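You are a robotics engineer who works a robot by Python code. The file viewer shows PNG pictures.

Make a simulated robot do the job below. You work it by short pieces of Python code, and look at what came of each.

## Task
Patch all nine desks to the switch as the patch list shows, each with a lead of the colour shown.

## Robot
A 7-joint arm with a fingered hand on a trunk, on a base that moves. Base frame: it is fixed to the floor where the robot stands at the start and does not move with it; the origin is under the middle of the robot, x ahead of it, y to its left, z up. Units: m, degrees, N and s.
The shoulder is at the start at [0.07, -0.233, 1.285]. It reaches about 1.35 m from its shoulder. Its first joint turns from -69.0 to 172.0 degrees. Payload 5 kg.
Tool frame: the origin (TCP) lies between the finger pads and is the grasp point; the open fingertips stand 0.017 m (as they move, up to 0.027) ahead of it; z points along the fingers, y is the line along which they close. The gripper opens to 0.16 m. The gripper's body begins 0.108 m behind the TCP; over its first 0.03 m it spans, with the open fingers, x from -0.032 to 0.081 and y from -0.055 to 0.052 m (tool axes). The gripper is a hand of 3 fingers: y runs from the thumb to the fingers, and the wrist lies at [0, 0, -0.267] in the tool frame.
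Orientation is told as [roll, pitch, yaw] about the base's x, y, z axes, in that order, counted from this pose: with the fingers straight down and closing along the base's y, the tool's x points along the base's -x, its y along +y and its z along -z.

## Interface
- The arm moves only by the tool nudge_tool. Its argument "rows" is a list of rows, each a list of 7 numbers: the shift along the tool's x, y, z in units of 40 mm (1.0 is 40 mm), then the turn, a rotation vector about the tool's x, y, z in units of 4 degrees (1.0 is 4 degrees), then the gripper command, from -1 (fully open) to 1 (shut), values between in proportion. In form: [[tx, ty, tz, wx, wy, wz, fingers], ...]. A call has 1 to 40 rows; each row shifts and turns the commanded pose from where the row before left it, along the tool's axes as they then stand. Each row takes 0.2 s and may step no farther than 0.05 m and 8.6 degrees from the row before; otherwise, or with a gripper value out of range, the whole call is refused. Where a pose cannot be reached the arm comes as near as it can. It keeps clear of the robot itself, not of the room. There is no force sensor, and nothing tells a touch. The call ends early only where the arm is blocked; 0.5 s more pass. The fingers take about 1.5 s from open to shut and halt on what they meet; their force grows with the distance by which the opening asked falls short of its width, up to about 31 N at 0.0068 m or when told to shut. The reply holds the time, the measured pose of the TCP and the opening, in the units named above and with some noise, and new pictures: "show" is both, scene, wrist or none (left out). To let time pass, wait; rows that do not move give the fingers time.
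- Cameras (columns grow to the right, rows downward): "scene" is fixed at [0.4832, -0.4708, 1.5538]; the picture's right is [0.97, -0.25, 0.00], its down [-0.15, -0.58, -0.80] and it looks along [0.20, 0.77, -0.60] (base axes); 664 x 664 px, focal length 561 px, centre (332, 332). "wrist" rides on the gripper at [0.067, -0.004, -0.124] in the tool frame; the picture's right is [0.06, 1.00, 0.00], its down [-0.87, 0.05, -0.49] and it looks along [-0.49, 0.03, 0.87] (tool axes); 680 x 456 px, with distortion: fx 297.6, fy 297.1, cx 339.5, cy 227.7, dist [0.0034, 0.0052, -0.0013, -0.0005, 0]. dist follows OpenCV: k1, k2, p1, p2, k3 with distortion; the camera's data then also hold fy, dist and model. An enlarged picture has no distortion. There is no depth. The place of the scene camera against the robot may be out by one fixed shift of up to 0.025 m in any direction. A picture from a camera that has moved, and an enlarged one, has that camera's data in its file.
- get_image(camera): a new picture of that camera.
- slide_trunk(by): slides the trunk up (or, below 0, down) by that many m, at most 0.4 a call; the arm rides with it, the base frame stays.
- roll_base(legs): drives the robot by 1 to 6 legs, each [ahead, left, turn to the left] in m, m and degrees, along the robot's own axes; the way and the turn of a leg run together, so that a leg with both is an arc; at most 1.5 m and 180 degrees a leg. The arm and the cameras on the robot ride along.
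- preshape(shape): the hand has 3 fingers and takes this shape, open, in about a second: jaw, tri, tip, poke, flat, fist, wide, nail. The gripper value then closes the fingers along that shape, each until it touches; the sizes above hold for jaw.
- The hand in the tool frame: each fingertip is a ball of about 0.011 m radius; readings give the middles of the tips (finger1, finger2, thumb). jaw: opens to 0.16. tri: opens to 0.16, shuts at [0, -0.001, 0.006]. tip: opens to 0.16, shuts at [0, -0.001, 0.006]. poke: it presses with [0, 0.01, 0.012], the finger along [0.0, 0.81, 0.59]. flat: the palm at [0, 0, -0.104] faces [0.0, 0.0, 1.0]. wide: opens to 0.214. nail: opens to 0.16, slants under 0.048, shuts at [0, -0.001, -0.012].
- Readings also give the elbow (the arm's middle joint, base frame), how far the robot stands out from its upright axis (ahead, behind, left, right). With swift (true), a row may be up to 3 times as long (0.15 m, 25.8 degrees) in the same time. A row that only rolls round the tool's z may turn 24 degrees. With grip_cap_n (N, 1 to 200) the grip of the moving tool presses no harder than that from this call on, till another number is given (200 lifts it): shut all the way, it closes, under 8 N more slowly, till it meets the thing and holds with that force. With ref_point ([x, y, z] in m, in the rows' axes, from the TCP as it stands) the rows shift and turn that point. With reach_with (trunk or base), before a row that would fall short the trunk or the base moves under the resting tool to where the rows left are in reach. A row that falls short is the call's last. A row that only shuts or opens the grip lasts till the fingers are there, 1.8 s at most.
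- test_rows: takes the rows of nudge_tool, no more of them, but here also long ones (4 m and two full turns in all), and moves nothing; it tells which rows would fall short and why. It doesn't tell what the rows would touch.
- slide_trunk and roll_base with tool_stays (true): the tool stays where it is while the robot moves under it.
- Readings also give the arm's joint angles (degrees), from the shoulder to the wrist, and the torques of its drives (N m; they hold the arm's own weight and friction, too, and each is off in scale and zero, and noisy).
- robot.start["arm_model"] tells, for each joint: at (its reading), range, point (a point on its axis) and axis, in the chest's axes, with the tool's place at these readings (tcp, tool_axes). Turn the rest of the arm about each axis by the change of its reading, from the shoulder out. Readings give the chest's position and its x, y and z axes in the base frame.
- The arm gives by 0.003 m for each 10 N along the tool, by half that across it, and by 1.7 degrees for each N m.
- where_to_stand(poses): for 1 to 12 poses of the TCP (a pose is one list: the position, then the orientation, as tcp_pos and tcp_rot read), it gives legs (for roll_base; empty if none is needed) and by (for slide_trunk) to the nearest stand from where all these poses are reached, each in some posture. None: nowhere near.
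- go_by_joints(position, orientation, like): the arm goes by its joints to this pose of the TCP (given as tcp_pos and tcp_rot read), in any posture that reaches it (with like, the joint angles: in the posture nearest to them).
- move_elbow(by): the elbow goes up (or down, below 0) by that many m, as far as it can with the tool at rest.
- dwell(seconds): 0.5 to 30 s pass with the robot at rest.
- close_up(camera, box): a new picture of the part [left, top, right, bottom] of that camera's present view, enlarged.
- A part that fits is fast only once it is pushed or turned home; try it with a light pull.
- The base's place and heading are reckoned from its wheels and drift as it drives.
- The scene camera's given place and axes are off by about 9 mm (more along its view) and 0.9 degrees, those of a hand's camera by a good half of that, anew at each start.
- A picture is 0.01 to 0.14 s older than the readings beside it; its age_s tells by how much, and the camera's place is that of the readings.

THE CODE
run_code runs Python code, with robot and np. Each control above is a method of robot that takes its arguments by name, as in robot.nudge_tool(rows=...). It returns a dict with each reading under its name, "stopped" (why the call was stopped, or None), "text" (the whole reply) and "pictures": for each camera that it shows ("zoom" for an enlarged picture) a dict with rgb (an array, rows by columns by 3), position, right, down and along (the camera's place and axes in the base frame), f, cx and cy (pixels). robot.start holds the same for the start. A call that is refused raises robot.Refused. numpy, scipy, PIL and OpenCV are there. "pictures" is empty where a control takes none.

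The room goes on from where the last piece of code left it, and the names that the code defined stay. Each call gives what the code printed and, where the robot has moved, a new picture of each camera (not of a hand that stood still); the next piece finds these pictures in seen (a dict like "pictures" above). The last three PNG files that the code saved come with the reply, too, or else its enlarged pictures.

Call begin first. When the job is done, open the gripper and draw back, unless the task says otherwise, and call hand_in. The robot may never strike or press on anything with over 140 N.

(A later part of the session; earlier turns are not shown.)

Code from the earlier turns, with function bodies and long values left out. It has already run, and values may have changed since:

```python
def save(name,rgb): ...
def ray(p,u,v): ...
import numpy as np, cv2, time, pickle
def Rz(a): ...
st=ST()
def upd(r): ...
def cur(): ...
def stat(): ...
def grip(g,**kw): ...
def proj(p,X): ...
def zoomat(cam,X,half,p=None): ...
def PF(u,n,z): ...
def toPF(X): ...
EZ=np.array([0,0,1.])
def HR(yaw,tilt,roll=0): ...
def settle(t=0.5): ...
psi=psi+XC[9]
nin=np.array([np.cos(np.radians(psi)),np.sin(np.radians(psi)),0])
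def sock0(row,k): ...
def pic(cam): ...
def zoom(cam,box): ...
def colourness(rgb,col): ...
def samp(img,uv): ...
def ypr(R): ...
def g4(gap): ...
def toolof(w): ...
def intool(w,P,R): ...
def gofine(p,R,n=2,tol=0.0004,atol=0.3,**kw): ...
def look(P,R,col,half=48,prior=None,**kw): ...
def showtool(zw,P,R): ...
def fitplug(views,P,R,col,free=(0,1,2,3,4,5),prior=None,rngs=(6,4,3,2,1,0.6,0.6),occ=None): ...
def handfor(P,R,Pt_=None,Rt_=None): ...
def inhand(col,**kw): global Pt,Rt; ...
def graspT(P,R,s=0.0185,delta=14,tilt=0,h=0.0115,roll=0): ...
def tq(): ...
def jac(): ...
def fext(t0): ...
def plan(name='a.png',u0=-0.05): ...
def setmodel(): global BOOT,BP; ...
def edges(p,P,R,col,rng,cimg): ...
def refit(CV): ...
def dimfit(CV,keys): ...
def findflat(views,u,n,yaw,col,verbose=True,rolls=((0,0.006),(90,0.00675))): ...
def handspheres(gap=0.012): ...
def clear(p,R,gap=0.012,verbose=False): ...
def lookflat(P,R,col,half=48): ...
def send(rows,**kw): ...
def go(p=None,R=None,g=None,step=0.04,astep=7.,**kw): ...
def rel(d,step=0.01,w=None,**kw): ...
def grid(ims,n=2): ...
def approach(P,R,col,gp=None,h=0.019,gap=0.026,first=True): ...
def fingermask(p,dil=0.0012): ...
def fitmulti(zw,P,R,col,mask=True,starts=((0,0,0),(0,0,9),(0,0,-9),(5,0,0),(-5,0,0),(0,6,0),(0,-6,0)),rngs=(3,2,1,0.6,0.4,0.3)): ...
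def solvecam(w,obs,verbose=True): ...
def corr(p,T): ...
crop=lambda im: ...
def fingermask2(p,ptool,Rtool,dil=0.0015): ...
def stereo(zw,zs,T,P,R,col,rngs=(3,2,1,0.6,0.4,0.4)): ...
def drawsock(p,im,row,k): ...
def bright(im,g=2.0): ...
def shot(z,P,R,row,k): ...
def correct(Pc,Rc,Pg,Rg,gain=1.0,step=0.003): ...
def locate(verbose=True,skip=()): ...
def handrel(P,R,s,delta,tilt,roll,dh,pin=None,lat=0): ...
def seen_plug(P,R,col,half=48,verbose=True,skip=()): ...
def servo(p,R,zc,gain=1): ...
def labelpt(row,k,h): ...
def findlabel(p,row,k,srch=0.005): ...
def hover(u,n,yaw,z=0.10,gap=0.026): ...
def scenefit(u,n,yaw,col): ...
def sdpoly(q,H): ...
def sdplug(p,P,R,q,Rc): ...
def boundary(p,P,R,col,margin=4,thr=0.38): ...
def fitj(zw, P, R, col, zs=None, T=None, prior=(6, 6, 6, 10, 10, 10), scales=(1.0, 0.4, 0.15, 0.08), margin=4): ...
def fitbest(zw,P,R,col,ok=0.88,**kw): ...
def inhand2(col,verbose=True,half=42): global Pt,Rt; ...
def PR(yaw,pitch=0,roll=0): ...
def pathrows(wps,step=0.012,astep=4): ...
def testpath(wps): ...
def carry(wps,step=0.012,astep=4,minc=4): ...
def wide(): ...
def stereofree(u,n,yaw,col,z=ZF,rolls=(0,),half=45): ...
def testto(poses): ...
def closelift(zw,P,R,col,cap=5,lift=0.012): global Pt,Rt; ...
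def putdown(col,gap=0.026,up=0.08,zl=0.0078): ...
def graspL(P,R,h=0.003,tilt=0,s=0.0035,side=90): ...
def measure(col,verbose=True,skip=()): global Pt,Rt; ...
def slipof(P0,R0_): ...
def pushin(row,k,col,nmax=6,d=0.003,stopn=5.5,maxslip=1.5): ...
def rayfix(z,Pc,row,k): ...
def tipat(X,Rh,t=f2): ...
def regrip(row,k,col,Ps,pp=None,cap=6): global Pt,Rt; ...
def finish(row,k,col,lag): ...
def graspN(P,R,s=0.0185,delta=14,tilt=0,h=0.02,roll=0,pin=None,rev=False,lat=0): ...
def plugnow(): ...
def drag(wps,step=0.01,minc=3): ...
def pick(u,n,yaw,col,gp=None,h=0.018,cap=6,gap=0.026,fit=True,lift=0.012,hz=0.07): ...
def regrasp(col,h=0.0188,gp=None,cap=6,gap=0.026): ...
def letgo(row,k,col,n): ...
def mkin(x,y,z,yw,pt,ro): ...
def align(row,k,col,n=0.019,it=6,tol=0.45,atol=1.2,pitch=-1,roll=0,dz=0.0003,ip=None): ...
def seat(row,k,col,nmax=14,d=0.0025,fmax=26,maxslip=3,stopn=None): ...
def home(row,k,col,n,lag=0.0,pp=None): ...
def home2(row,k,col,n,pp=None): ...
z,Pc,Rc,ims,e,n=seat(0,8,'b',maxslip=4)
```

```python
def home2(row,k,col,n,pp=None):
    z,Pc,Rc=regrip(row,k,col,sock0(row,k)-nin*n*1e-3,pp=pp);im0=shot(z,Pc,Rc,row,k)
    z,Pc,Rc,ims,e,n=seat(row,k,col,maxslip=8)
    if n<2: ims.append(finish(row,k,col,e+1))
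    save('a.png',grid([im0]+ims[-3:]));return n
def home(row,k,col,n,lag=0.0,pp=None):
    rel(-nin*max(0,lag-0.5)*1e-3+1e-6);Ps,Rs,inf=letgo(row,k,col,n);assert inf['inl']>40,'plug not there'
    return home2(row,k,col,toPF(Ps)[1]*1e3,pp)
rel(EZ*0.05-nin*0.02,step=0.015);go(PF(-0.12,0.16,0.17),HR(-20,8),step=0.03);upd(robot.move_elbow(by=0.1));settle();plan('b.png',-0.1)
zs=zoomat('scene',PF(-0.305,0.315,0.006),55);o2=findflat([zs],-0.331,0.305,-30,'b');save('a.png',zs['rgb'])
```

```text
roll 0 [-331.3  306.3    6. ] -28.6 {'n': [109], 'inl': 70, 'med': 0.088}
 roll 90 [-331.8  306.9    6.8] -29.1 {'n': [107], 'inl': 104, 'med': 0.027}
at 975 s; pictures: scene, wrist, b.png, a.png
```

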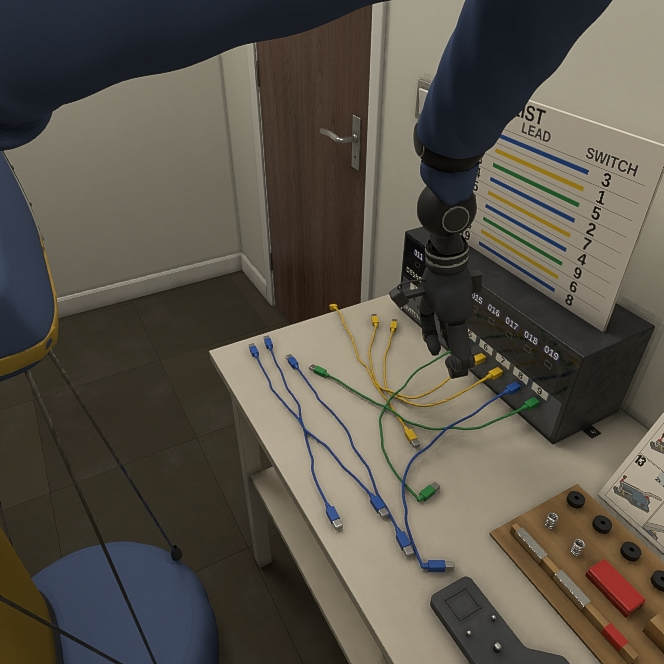

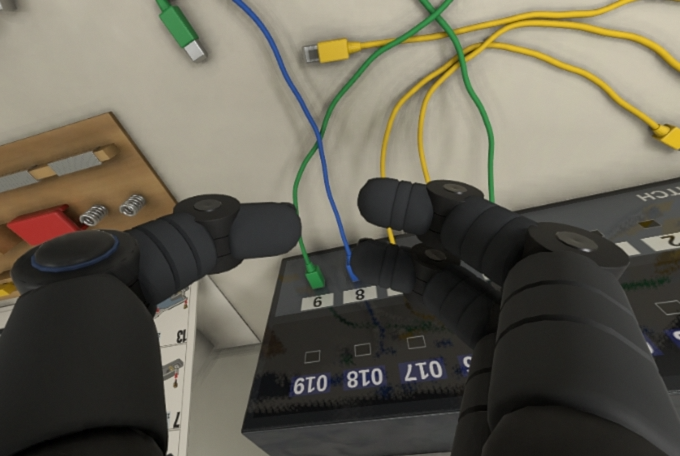

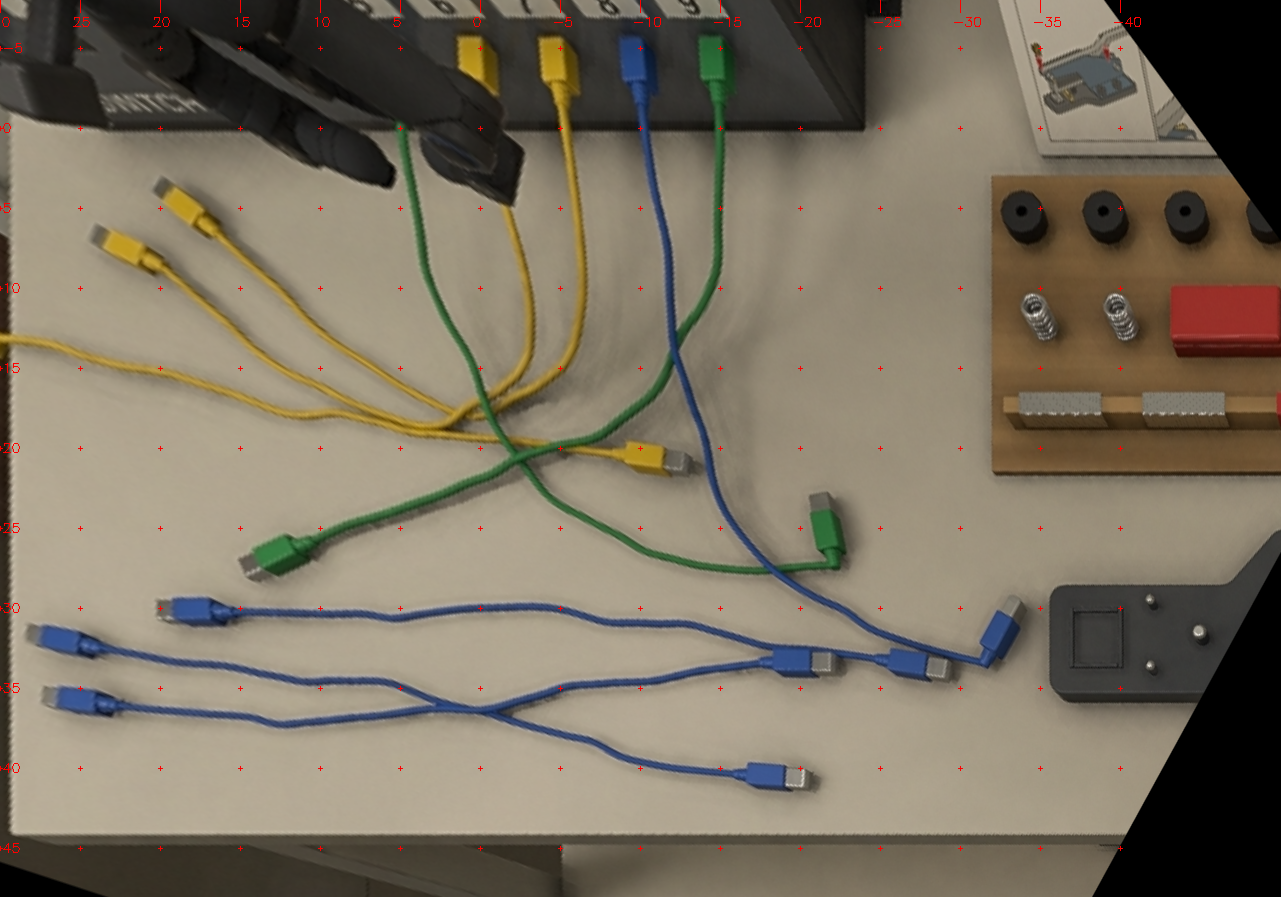

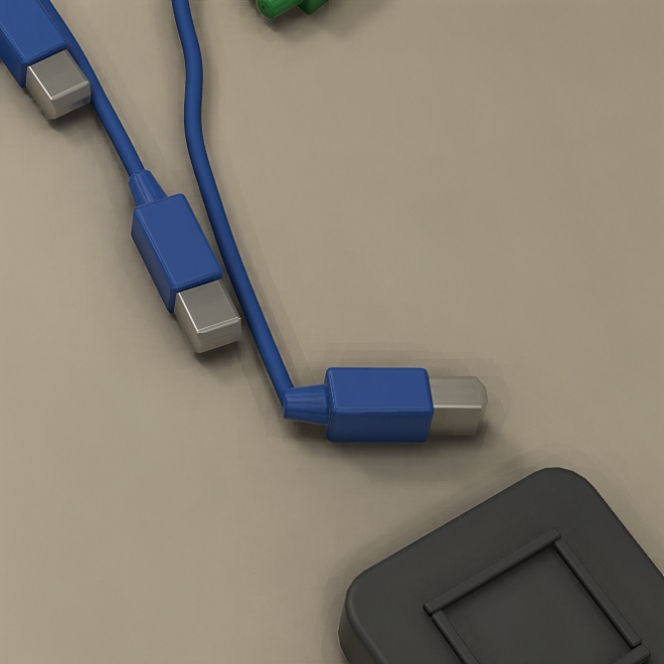

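```python
def cablefind(im,C,yaw,col,w=0.012):
    F=Rz(psi+yaw);c=cv2.GaussianBlur(colourness(im['rgb'],col),(0,0),0.8);t=np.arange(-w,w,0.0002);o=[]
    for a in(-0.012,-0.006,0,0.006,0.012):
        v=samp(c,proj(im,C+a*F[:,0]+t[:,None]*F[:,1]))>0.4
        if v.sum()>5: o.append((a,t[v].mean(),v.sum()*0.2))
    o=np.array(o);k=np.polyfit(o[:,0],o[:,1],1);return C+k[1]*F[:,1],yaw+np.degrees(np.arctan(k[0])),o[:,2].round(1)
C=PF(-0.160,0.252,0.009);zs=zoomat('scene',C,50);C,yw,wd=cablefind(zs,C,35,'b');print(toPF(C),yw,wd)
go(C+EZ*0.06,HR(yw,0),g=g4(0.016));settle();go(C+EZ*0.018,HR(yw,0),step=0.01);settle()
zw=zoomat('wrist',C,90);C2,yw2,wd=cablefind(zw,C,yw,'b');print(toPF(C2),yw2,wd);save('a.png',zw['rgb']);stat()
```

```text
[-0.1621  0.2505  0.009 ] 35.09549287743587 [4.  4.  4.  4.2 4.4]
[-0.1614  0.251   0.009 ] 33.186340444439494 [4.4 4.2 4.2 4.2 4.4]
t 979.5 pos [0.7501, 0.0866, 0.8265] rot [-0.1, -0.3, 50.5] gap 0.0167 err [ 0.7  1.6 -0.4] [ 0.17 -0.27  0.33] q [90.1, 50.6, -124.4, 114.1, -57.8, -13.8, 23.4] chest [0.0896, 0.2449, 1.4372]
at 979 s; pictures: scene, wrist, a.png
```

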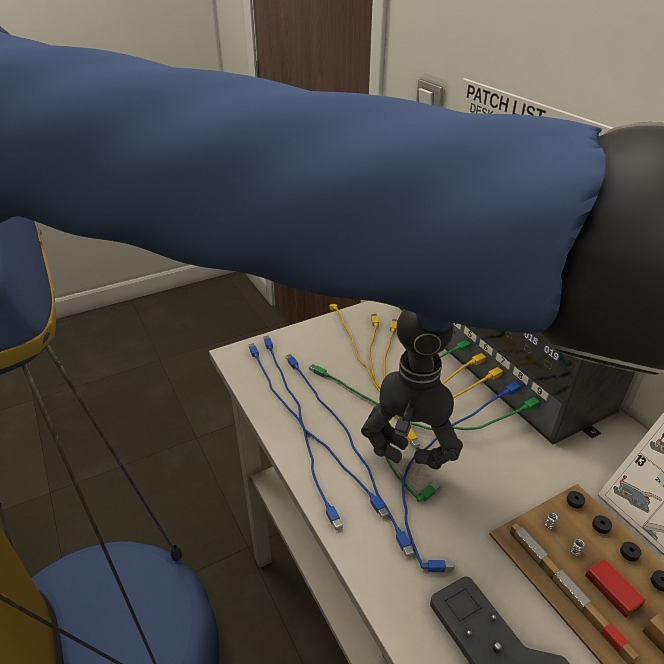

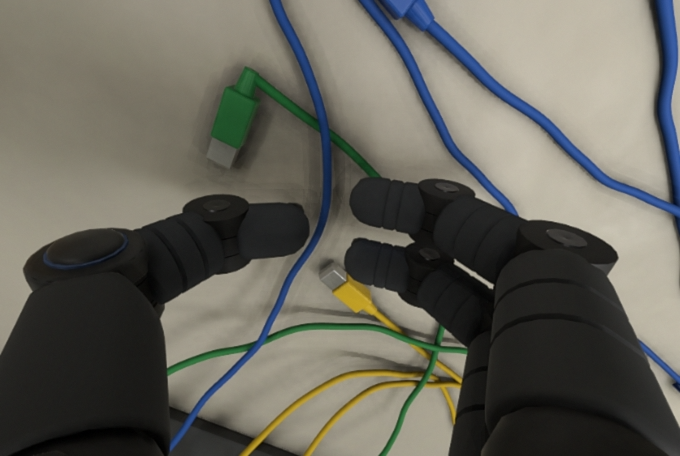

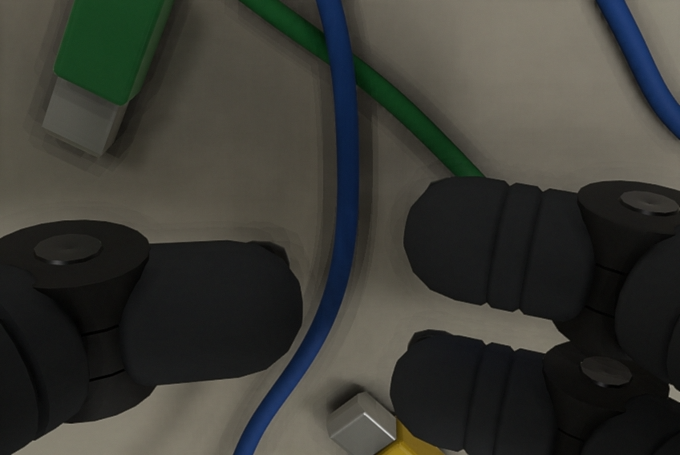

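```python
import inspect
names=['upd','cur','stat','settle','grip','go','rel','HR','PR','PF','toPF','pic','zoom','zoomat','save','grid','bright','wide','plan','ov','shot','scenefit','findflat','stereofree','lookflat','graspN','graspL','approach','closelift','pick','regrasp','putdown','inhand2','plugnow','drag','carry','testpath','testto','clear','locate','corr','measure','correct','rayfix','align','seat','letgo','regrip','home','home2','finish','seen_plug','handrel','servo','tipat','f2','cablefind','tq','fext']
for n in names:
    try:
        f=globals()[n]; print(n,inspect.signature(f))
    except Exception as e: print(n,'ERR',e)
stat()
a=robot.get_image(camera='scene'); b=robot.get_image(camera='wrist')
from PIL import Image
Image.fromarray(a['pictures']['scene']['rgb']).save('s.png'); Image.fromarray(b['pictures']['wrist']['rgb']).save('w.png')
```

```text
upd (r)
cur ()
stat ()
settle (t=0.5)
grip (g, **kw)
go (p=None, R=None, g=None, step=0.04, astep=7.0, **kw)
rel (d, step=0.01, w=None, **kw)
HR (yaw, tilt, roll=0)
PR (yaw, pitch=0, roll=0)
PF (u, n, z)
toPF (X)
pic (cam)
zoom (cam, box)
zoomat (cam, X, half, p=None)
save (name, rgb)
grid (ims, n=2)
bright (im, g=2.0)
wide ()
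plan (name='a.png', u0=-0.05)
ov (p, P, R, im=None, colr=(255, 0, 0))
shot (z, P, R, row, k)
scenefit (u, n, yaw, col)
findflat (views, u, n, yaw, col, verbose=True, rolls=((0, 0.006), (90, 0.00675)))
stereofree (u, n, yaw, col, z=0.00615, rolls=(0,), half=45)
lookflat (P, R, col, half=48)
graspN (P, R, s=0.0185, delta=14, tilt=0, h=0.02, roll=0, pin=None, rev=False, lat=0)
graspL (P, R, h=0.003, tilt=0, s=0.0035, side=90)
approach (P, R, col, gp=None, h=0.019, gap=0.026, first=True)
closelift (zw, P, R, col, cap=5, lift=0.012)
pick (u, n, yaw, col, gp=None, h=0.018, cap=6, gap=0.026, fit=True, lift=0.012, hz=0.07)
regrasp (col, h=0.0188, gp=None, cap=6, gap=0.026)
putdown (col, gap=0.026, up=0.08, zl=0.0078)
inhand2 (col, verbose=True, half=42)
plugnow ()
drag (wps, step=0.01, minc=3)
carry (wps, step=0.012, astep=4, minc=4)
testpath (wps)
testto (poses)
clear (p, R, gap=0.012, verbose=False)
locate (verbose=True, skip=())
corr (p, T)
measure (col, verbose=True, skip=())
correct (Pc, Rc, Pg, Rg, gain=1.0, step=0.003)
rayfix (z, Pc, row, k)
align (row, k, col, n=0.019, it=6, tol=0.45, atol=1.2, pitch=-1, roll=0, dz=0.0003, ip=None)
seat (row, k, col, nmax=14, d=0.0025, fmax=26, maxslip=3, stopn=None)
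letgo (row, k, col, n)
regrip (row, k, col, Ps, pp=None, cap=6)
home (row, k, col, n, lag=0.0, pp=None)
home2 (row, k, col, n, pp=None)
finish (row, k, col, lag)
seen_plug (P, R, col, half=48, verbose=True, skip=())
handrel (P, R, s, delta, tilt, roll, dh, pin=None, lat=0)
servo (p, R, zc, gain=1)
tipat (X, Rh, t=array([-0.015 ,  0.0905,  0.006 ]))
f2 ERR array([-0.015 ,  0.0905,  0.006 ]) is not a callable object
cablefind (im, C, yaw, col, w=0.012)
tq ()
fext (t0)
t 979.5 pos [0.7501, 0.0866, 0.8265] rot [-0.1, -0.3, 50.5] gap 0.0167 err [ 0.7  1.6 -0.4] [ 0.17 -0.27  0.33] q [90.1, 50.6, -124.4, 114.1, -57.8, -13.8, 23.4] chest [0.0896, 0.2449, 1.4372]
at 979 s; pictures: s.png, w.png
```

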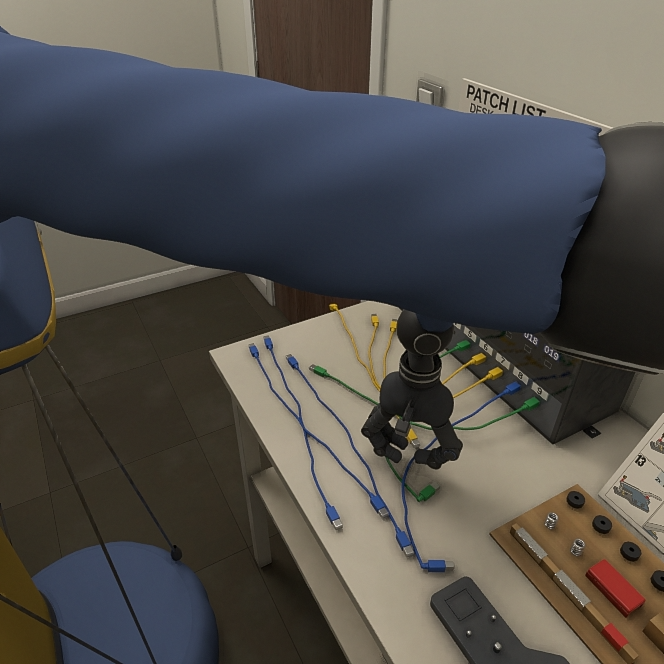

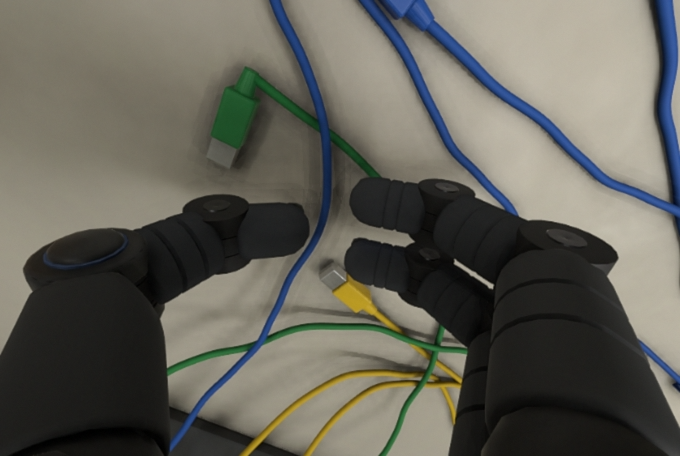

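```python
ok=0
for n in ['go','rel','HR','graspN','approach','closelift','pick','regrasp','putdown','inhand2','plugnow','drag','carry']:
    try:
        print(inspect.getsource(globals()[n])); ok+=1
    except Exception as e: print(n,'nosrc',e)
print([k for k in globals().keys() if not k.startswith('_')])
```

```text
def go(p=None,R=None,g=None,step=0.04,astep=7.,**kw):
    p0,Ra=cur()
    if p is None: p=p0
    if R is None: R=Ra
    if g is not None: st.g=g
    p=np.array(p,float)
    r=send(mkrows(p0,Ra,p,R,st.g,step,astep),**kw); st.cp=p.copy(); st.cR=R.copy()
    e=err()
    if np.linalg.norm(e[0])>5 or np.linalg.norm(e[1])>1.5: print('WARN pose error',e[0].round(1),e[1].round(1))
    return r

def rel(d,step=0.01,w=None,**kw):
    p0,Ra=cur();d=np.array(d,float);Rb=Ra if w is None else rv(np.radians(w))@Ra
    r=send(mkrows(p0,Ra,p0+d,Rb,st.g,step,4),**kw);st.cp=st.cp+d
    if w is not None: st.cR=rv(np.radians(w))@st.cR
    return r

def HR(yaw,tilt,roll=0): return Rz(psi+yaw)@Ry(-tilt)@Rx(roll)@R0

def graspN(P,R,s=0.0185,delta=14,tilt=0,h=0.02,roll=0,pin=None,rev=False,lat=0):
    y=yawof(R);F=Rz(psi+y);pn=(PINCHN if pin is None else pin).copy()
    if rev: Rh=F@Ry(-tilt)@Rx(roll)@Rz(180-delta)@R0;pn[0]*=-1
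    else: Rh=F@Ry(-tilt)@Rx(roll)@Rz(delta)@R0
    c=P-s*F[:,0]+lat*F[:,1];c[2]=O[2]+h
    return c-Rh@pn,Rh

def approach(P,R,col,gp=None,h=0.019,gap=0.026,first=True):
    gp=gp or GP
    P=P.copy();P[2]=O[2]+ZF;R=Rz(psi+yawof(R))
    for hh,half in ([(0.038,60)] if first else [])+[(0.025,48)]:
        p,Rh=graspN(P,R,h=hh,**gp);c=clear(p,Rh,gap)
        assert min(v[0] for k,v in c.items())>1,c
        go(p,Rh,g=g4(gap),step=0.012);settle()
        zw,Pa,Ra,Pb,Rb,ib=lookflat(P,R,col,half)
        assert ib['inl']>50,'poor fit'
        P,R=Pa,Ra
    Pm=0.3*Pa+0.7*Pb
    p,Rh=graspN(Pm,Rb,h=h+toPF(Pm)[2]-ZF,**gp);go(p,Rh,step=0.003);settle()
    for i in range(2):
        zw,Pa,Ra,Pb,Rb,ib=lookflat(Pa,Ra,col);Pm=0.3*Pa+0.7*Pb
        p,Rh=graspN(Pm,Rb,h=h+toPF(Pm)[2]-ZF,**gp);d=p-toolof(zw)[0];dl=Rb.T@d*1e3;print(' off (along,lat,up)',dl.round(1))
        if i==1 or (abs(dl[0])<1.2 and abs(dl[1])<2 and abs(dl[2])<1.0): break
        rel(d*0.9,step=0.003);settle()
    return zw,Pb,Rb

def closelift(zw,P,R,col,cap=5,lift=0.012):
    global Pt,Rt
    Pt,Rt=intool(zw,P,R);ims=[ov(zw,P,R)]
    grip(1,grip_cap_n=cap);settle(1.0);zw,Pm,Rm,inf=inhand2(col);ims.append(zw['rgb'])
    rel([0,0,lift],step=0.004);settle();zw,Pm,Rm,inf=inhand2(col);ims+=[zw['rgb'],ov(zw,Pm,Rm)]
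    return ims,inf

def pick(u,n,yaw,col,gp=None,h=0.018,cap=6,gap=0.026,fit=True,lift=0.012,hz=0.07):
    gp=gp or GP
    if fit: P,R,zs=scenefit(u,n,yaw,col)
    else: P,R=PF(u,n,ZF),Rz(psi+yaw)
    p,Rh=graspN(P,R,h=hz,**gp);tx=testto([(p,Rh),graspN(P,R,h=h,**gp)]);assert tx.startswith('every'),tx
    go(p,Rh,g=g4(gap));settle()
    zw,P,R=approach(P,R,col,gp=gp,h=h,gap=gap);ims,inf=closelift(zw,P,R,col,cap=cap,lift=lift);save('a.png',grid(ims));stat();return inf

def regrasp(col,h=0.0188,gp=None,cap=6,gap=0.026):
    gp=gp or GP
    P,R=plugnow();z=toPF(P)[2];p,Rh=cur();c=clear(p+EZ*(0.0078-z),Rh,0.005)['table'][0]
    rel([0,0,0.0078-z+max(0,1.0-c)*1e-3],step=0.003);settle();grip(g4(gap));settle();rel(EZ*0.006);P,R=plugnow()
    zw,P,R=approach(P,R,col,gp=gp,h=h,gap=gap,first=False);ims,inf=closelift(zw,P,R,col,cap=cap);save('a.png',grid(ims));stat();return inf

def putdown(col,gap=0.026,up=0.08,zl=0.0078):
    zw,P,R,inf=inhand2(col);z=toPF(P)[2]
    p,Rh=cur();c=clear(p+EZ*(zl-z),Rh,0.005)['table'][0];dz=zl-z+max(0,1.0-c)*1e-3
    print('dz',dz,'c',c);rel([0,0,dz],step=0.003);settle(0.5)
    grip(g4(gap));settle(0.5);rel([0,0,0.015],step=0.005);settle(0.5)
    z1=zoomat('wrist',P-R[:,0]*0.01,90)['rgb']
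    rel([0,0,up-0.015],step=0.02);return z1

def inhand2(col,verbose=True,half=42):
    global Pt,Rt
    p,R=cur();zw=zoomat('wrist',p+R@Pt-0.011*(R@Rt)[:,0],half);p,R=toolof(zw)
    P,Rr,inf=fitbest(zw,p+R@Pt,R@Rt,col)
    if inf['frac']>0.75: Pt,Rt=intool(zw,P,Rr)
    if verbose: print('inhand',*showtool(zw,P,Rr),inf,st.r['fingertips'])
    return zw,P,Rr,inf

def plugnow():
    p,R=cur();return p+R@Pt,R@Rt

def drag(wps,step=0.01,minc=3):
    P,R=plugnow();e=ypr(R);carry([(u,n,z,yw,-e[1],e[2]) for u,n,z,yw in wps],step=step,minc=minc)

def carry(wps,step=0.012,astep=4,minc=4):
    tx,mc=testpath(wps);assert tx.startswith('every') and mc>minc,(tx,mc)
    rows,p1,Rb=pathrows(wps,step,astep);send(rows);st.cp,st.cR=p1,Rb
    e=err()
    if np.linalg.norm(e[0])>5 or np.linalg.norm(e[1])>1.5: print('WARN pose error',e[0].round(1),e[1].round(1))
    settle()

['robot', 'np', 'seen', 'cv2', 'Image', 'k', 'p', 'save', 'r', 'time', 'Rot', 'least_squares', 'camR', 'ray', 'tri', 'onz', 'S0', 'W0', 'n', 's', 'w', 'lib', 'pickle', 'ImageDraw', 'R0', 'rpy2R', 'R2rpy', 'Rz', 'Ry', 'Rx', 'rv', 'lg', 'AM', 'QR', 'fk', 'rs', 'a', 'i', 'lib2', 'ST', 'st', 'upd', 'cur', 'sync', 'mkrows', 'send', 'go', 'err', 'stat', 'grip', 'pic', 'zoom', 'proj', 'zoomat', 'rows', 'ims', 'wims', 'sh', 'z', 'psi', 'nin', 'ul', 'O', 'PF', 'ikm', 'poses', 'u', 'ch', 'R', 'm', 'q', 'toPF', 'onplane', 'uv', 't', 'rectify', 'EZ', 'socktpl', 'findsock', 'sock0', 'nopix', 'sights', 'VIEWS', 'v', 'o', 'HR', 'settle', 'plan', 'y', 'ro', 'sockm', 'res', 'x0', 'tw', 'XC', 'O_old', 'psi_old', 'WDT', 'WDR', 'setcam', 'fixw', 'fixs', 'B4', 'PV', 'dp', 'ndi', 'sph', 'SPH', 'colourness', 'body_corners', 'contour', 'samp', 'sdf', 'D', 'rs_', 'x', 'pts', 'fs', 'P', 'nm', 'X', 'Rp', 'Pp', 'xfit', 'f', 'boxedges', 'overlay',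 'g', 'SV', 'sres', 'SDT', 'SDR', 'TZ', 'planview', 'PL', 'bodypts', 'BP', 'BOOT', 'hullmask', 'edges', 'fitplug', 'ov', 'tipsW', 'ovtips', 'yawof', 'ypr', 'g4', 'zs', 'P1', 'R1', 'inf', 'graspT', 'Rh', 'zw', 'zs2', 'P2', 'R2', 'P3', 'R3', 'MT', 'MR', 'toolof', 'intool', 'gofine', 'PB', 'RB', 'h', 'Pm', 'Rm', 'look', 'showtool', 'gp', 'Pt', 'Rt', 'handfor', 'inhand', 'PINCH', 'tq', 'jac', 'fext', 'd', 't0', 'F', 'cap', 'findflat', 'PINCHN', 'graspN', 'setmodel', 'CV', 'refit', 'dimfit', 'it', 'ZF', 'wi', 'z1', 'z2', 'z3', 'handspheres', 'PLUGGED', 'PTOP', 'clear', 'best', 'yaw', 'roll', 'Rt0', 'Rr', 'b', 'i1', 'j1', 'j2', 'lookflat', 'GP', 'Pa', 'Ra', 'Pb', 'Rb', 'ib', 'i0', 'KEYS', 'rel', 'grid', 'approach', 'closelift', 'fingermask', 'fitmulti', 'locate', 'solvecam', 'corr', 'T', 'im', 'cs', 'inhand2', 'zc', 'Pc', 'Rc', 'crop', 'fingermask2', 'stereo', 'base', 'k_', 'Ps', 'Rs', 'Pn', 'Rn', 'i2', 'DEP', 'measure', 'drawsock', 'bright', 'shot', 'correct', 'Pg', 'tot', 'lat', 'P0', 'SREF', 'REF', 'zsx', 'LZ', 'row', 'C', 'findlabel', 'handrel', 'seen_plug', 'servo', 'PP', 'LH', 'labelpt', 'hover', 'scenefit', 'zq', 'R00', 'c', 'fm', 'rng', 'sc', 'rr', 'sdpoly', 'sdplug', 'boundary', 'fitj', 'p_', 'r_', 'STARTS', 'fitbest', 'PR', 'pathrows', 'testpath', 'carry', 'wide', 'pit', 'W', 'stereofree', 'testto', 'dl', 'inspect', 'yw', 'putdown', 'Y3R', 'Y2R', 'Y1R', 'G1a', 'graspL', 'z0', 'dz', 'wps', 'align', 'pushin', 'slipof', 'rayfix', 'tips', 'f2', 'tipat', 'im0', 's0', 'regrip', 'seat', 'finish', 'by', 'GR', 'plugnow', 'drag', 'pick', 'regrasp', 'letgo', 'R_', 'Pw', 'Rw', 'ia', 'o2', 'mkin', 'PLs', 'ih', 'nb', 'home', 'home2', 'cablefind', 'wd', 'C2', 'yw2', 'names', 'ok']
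at 979 s; pictures: none, as the robot has not moved
```

```python
p,R=cur();print(toPF(p))
rel([0,0,-0.012],step=0.004);settle()
z=zoomat('wrist',C2,70);C3,y3,wd=cablefind(z,C2,yw2,'b');print(toPF(C3),y3,wd)
p,R=toolof(z);print('cable in tool',(R.T@(C3-p)*1e3).round(1))
save('a.png',bright(z['rgb'],1.5));save('b.png',zoomat('scene',C2,70)['rgb'])
```

```text
[-0.1608  0.2494  0.0266]
[-0.1613  0.2511  0.009 ] 32.80437423971047 [4.4 4.4 4.4 4.4 4.4]
cable in tool [-0.1 -2.9  6.9]
at 981 s; pictures: scene, wrist, a.png, b.png
```

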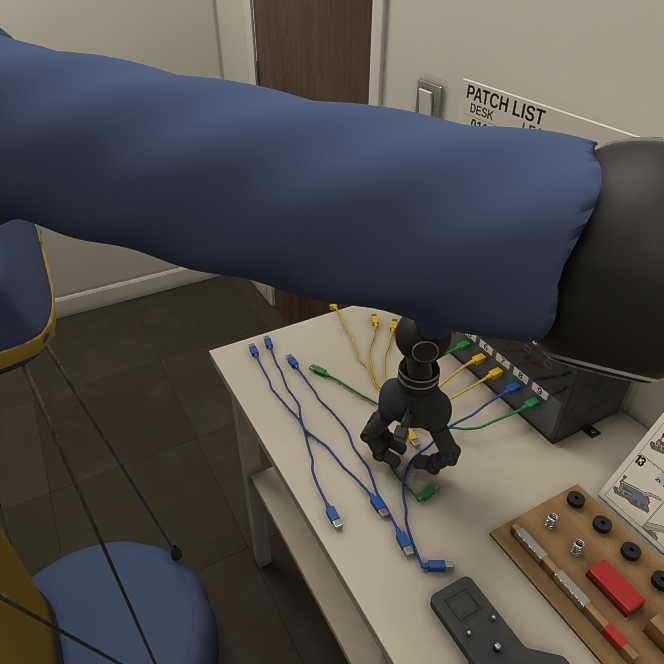

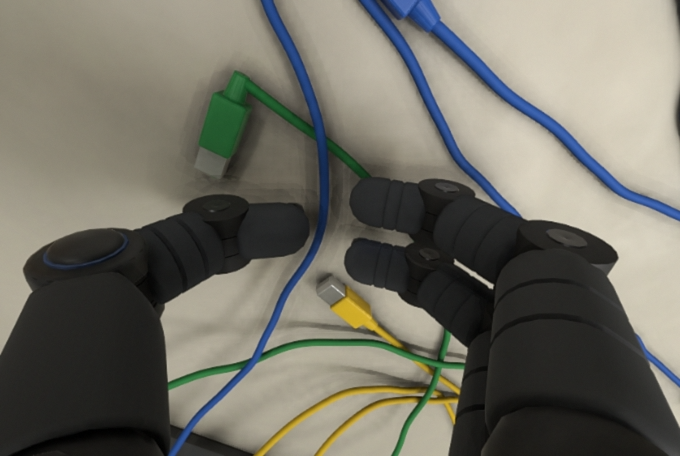

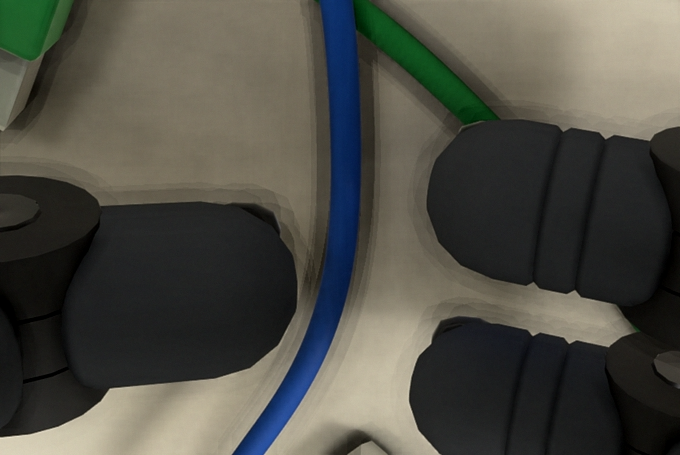

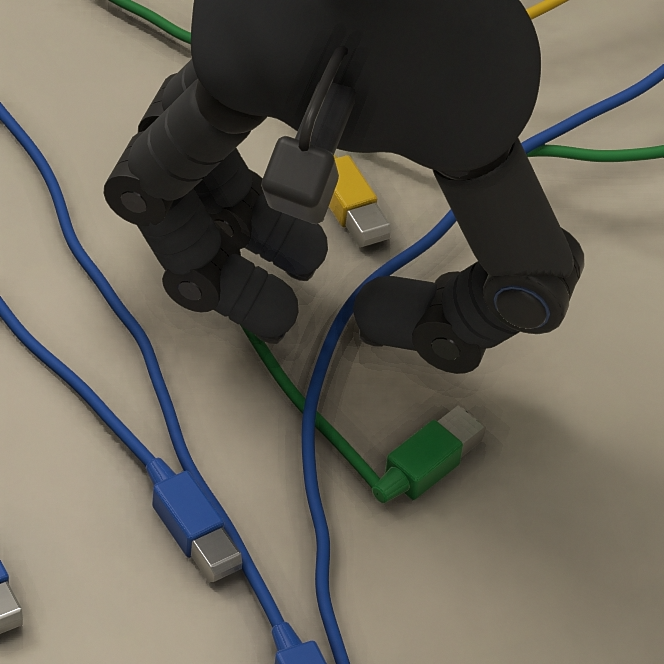

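```python
p,R=cur()
rel(R@np.array([0,-0.0015,0]),step=0.003)
p,R=cur();rel([0,0,0.0042-toPF(p)[2]],step=0.003);settle()
ims=[bright(zoomat('wrist',C2,70)['rgb'],1.5)];print(toPF(cur()[0]),toPF(np.array(st.r['tcp_pos'])))
grip(1,grip_cap_n=5);settle(1.0);print(st.r['fingertips']);ims.append(bright(zoomat('wrist',C2,70)['rgb'],1.5))
rel([0,0,0.016],step=0.004);settle();print(st.r['fingertips']);ims.append(bright(zoomat('wrist',C2+EZ*0.016,70)['rgb'],1.5))
save('a.png',grid(ims));save('b.png',zoomat('scene',C2,70)['rgb'])
```

```text
[-0.1609  0.2494  0.0035] [-0.1609  0.2494  0.0035]
[[0.0147, 0.0051, -0.0115], [-0.0147, 0.0056, -0.0123], [0.0, -0.011, -0.012]]
[[0.0147, 0.0051, -0.0115], [-0.0147, 0.0056, -0.0123], [0.0, -0.011, -0.012]]
at 987 s; pictures: scene, wrist, a.png, b.png
```

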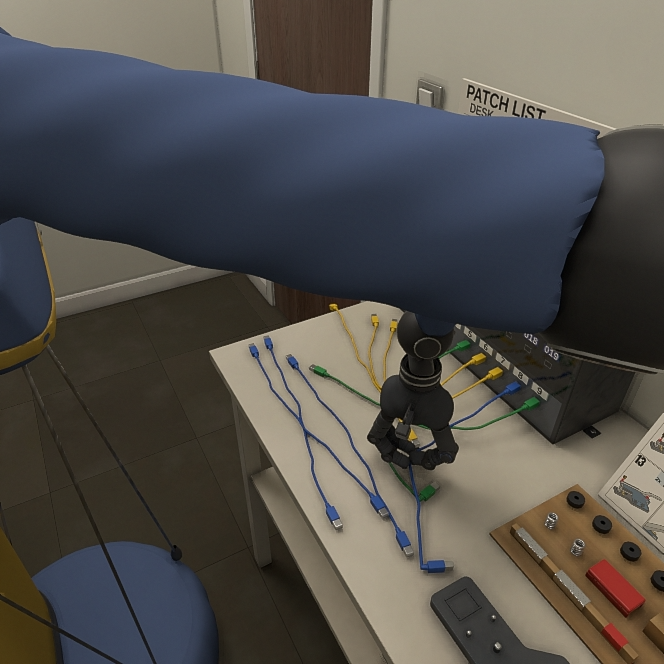

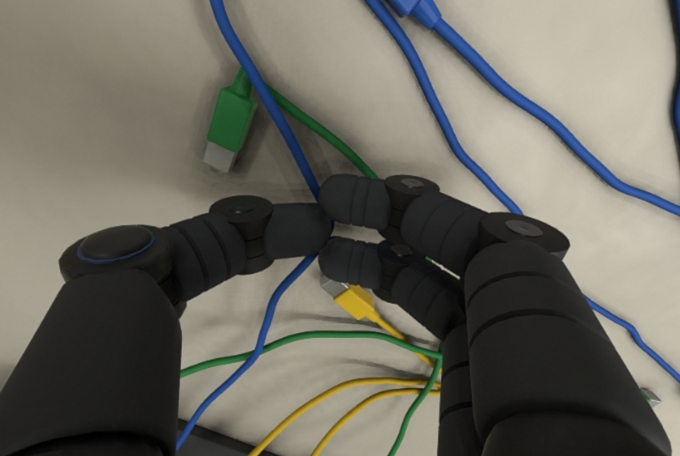

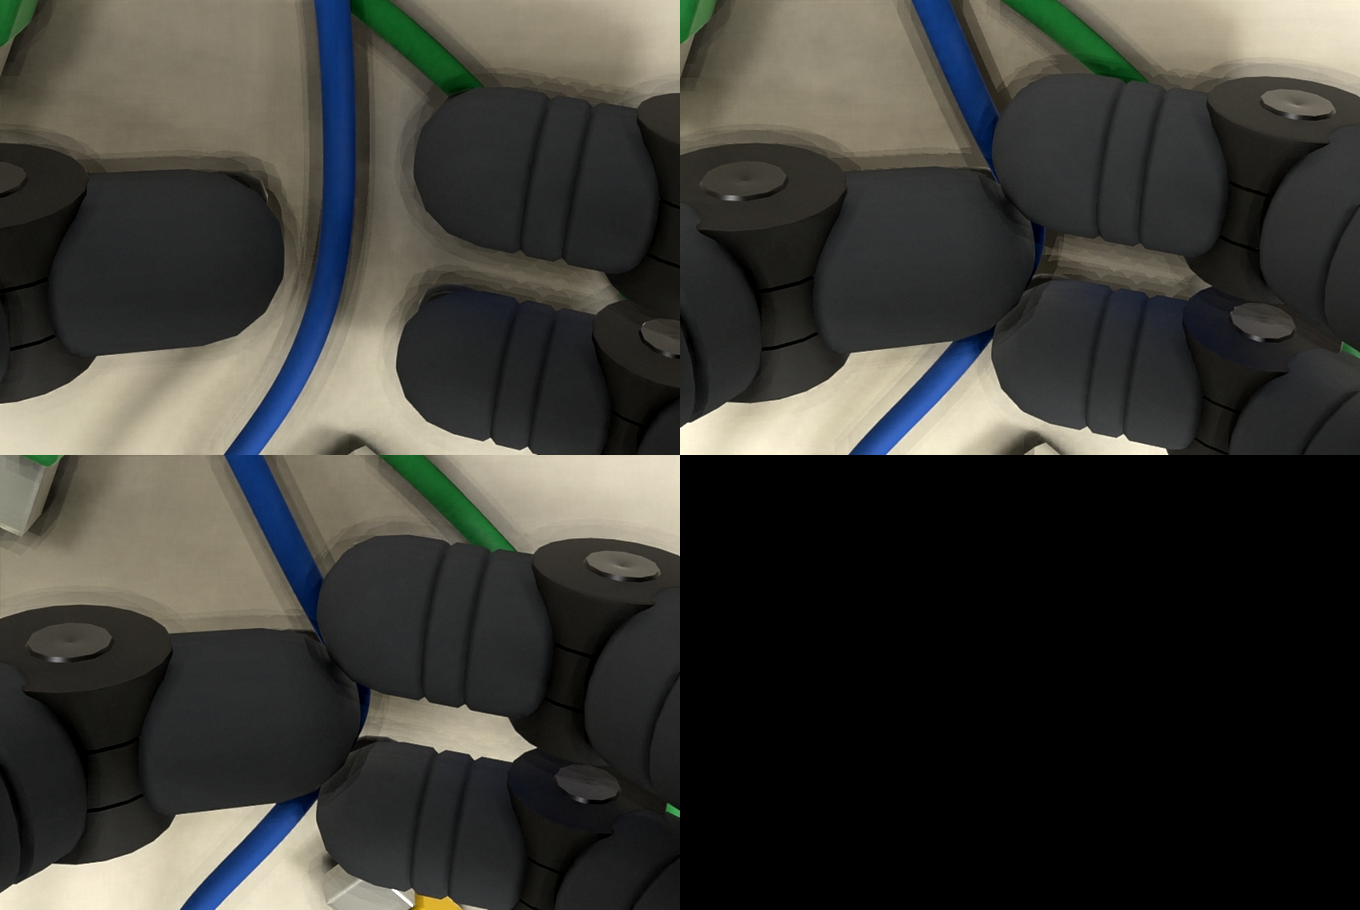

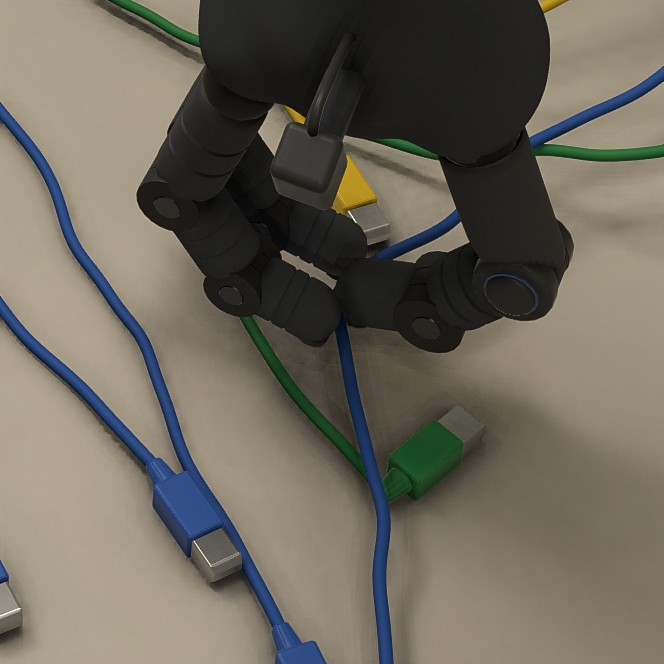

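```python
print(st.r['elbow'])
ims=[]
for w in [(-0.20,0.235,0.06),(-0.228,0.21,0.12)]:
    go(PF(*w),HR(35,0),step=0.012);settle();ims.append(zoom('scene',[300,330,600,630])['rgb']);print(st.r['elbow'],st.r['fingertips'])
save('a.png',grid(ims))
```

```text
[0.6781, -0.2637, 1.4133]
[0.6544, -0.3017, 1.4293] [[0.0147, 0.0051, -0.0115], [-0.0147, 0.0056, -0.0123], [0.0, -0.011, -0.012]]
[0.6376, -0.3201, 1.4528] [[0.0147, 0.0051, -0.0115], [-0.0147, 0.0056, -0.0123], [0.0, -0.011, -0.012]]
at 992 s; pictures: scene, wrist, a.png
```

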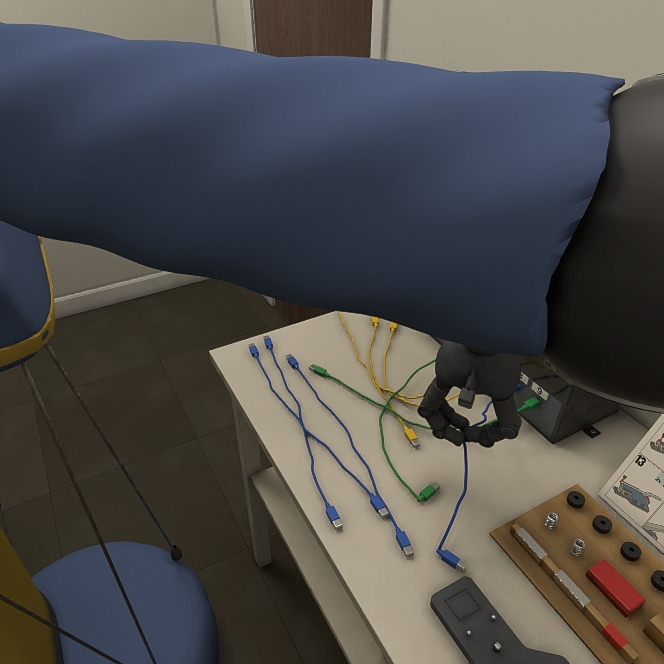

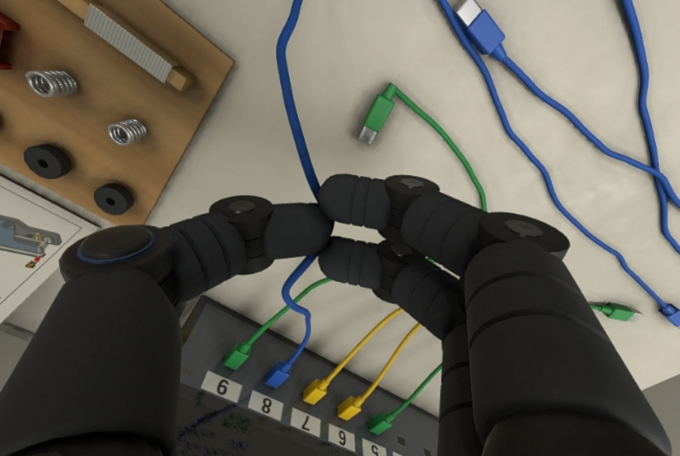

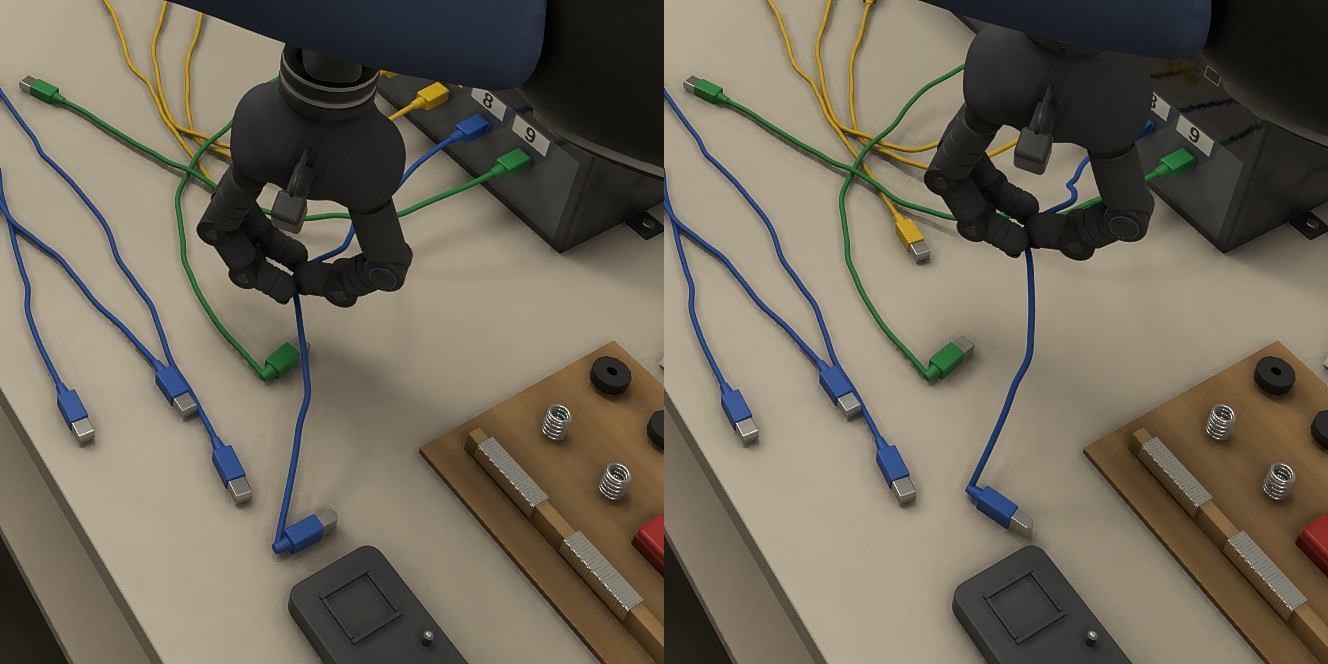

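```python
ims=[];SC=np.array([0.4832,-0.4708,1.5538])
for w in [(-0.235,0.18,0.165),(-0.235,0.15,0.205)]:
    go(PF(*w),HR(35,0),step=0.012);settle();ims.append(zoom('scene',[330,300,630,600])['rgb']);print(st.r['elbow'],np.linalg.norm(st.r['elbow']-SC),st.r['fingertips'])
save('a.png',grid(ims))
```

```text
[0.6428, -0.3181, 1.4706] 0.23603323918465388 [[0.0147, 0.0051, -0.0115], [-0.0147, 0.0056, -0.0123], [0.0, -0.011, -0.012]]
[0.6475, -0.3081, 1.4894] 0.24002737343894756 [[0.0147, 0.0051, -0.0115], [-0.0147, 0.0056, -0.0123], [0.0, -0.011, -0.012]]
at 996 s; pictures: scene, wrist, a.png
```

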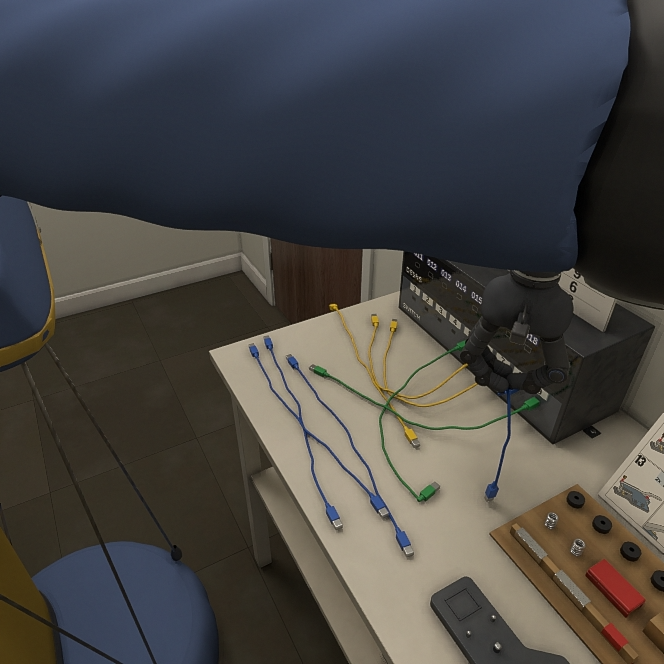

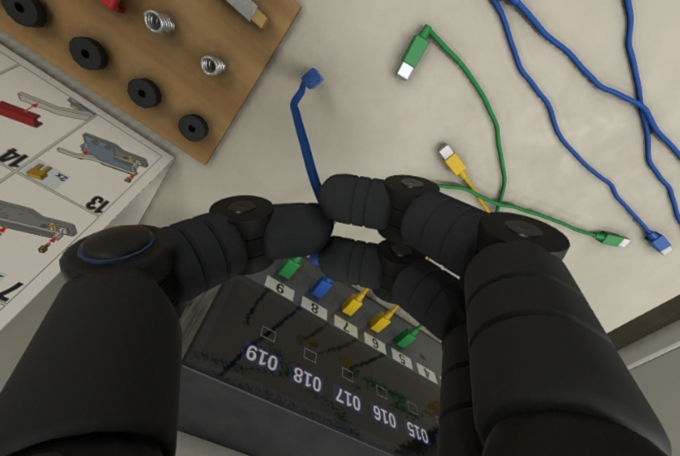

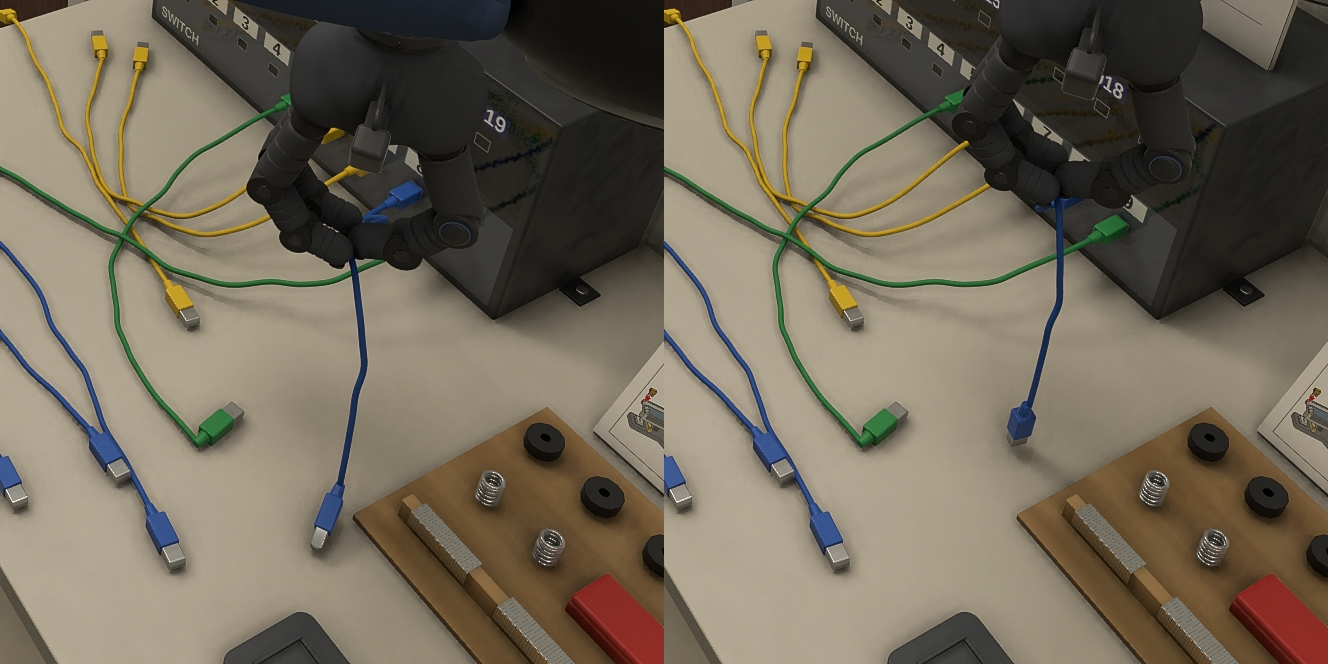

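```python
w=pic('wrist');s=pic('scene')
zw=zoom('wrist',[270,45,360,105]);zs=zoom('scene',[455,455,530,530])
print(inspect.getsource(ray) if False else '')
def rayof(p,u,v):
    d=p['along']+p['right']*(u-p['cx'])/p['f']+p['down']*(v-p['cy'])/p.get('fy',p['f']);return p['position'],d/np.linalg.norm(d)
def tri2(a,b):
    A=np.c_[a[1],-b[1]];t=np.linalg.lstsq(A,b[0]-a[0],rcond=None)[0];X1=a[0]+t[0]*a[1];X2=b[0]+t[1]*b[1];return (X1+X2)/2,np.linalg.norm(X1-X2)
X,e=tri2(rayof(w,312,78),rayof(s,491.5,490));print(toPF(X),e)
save('a.png',bright(zw['rgb'],1.4));save('b.png',bright(zs['rgb'],1.4))
```

```text
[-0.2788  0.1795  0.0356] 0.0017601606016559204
at 999 s; pictures: a.png, b.png
```

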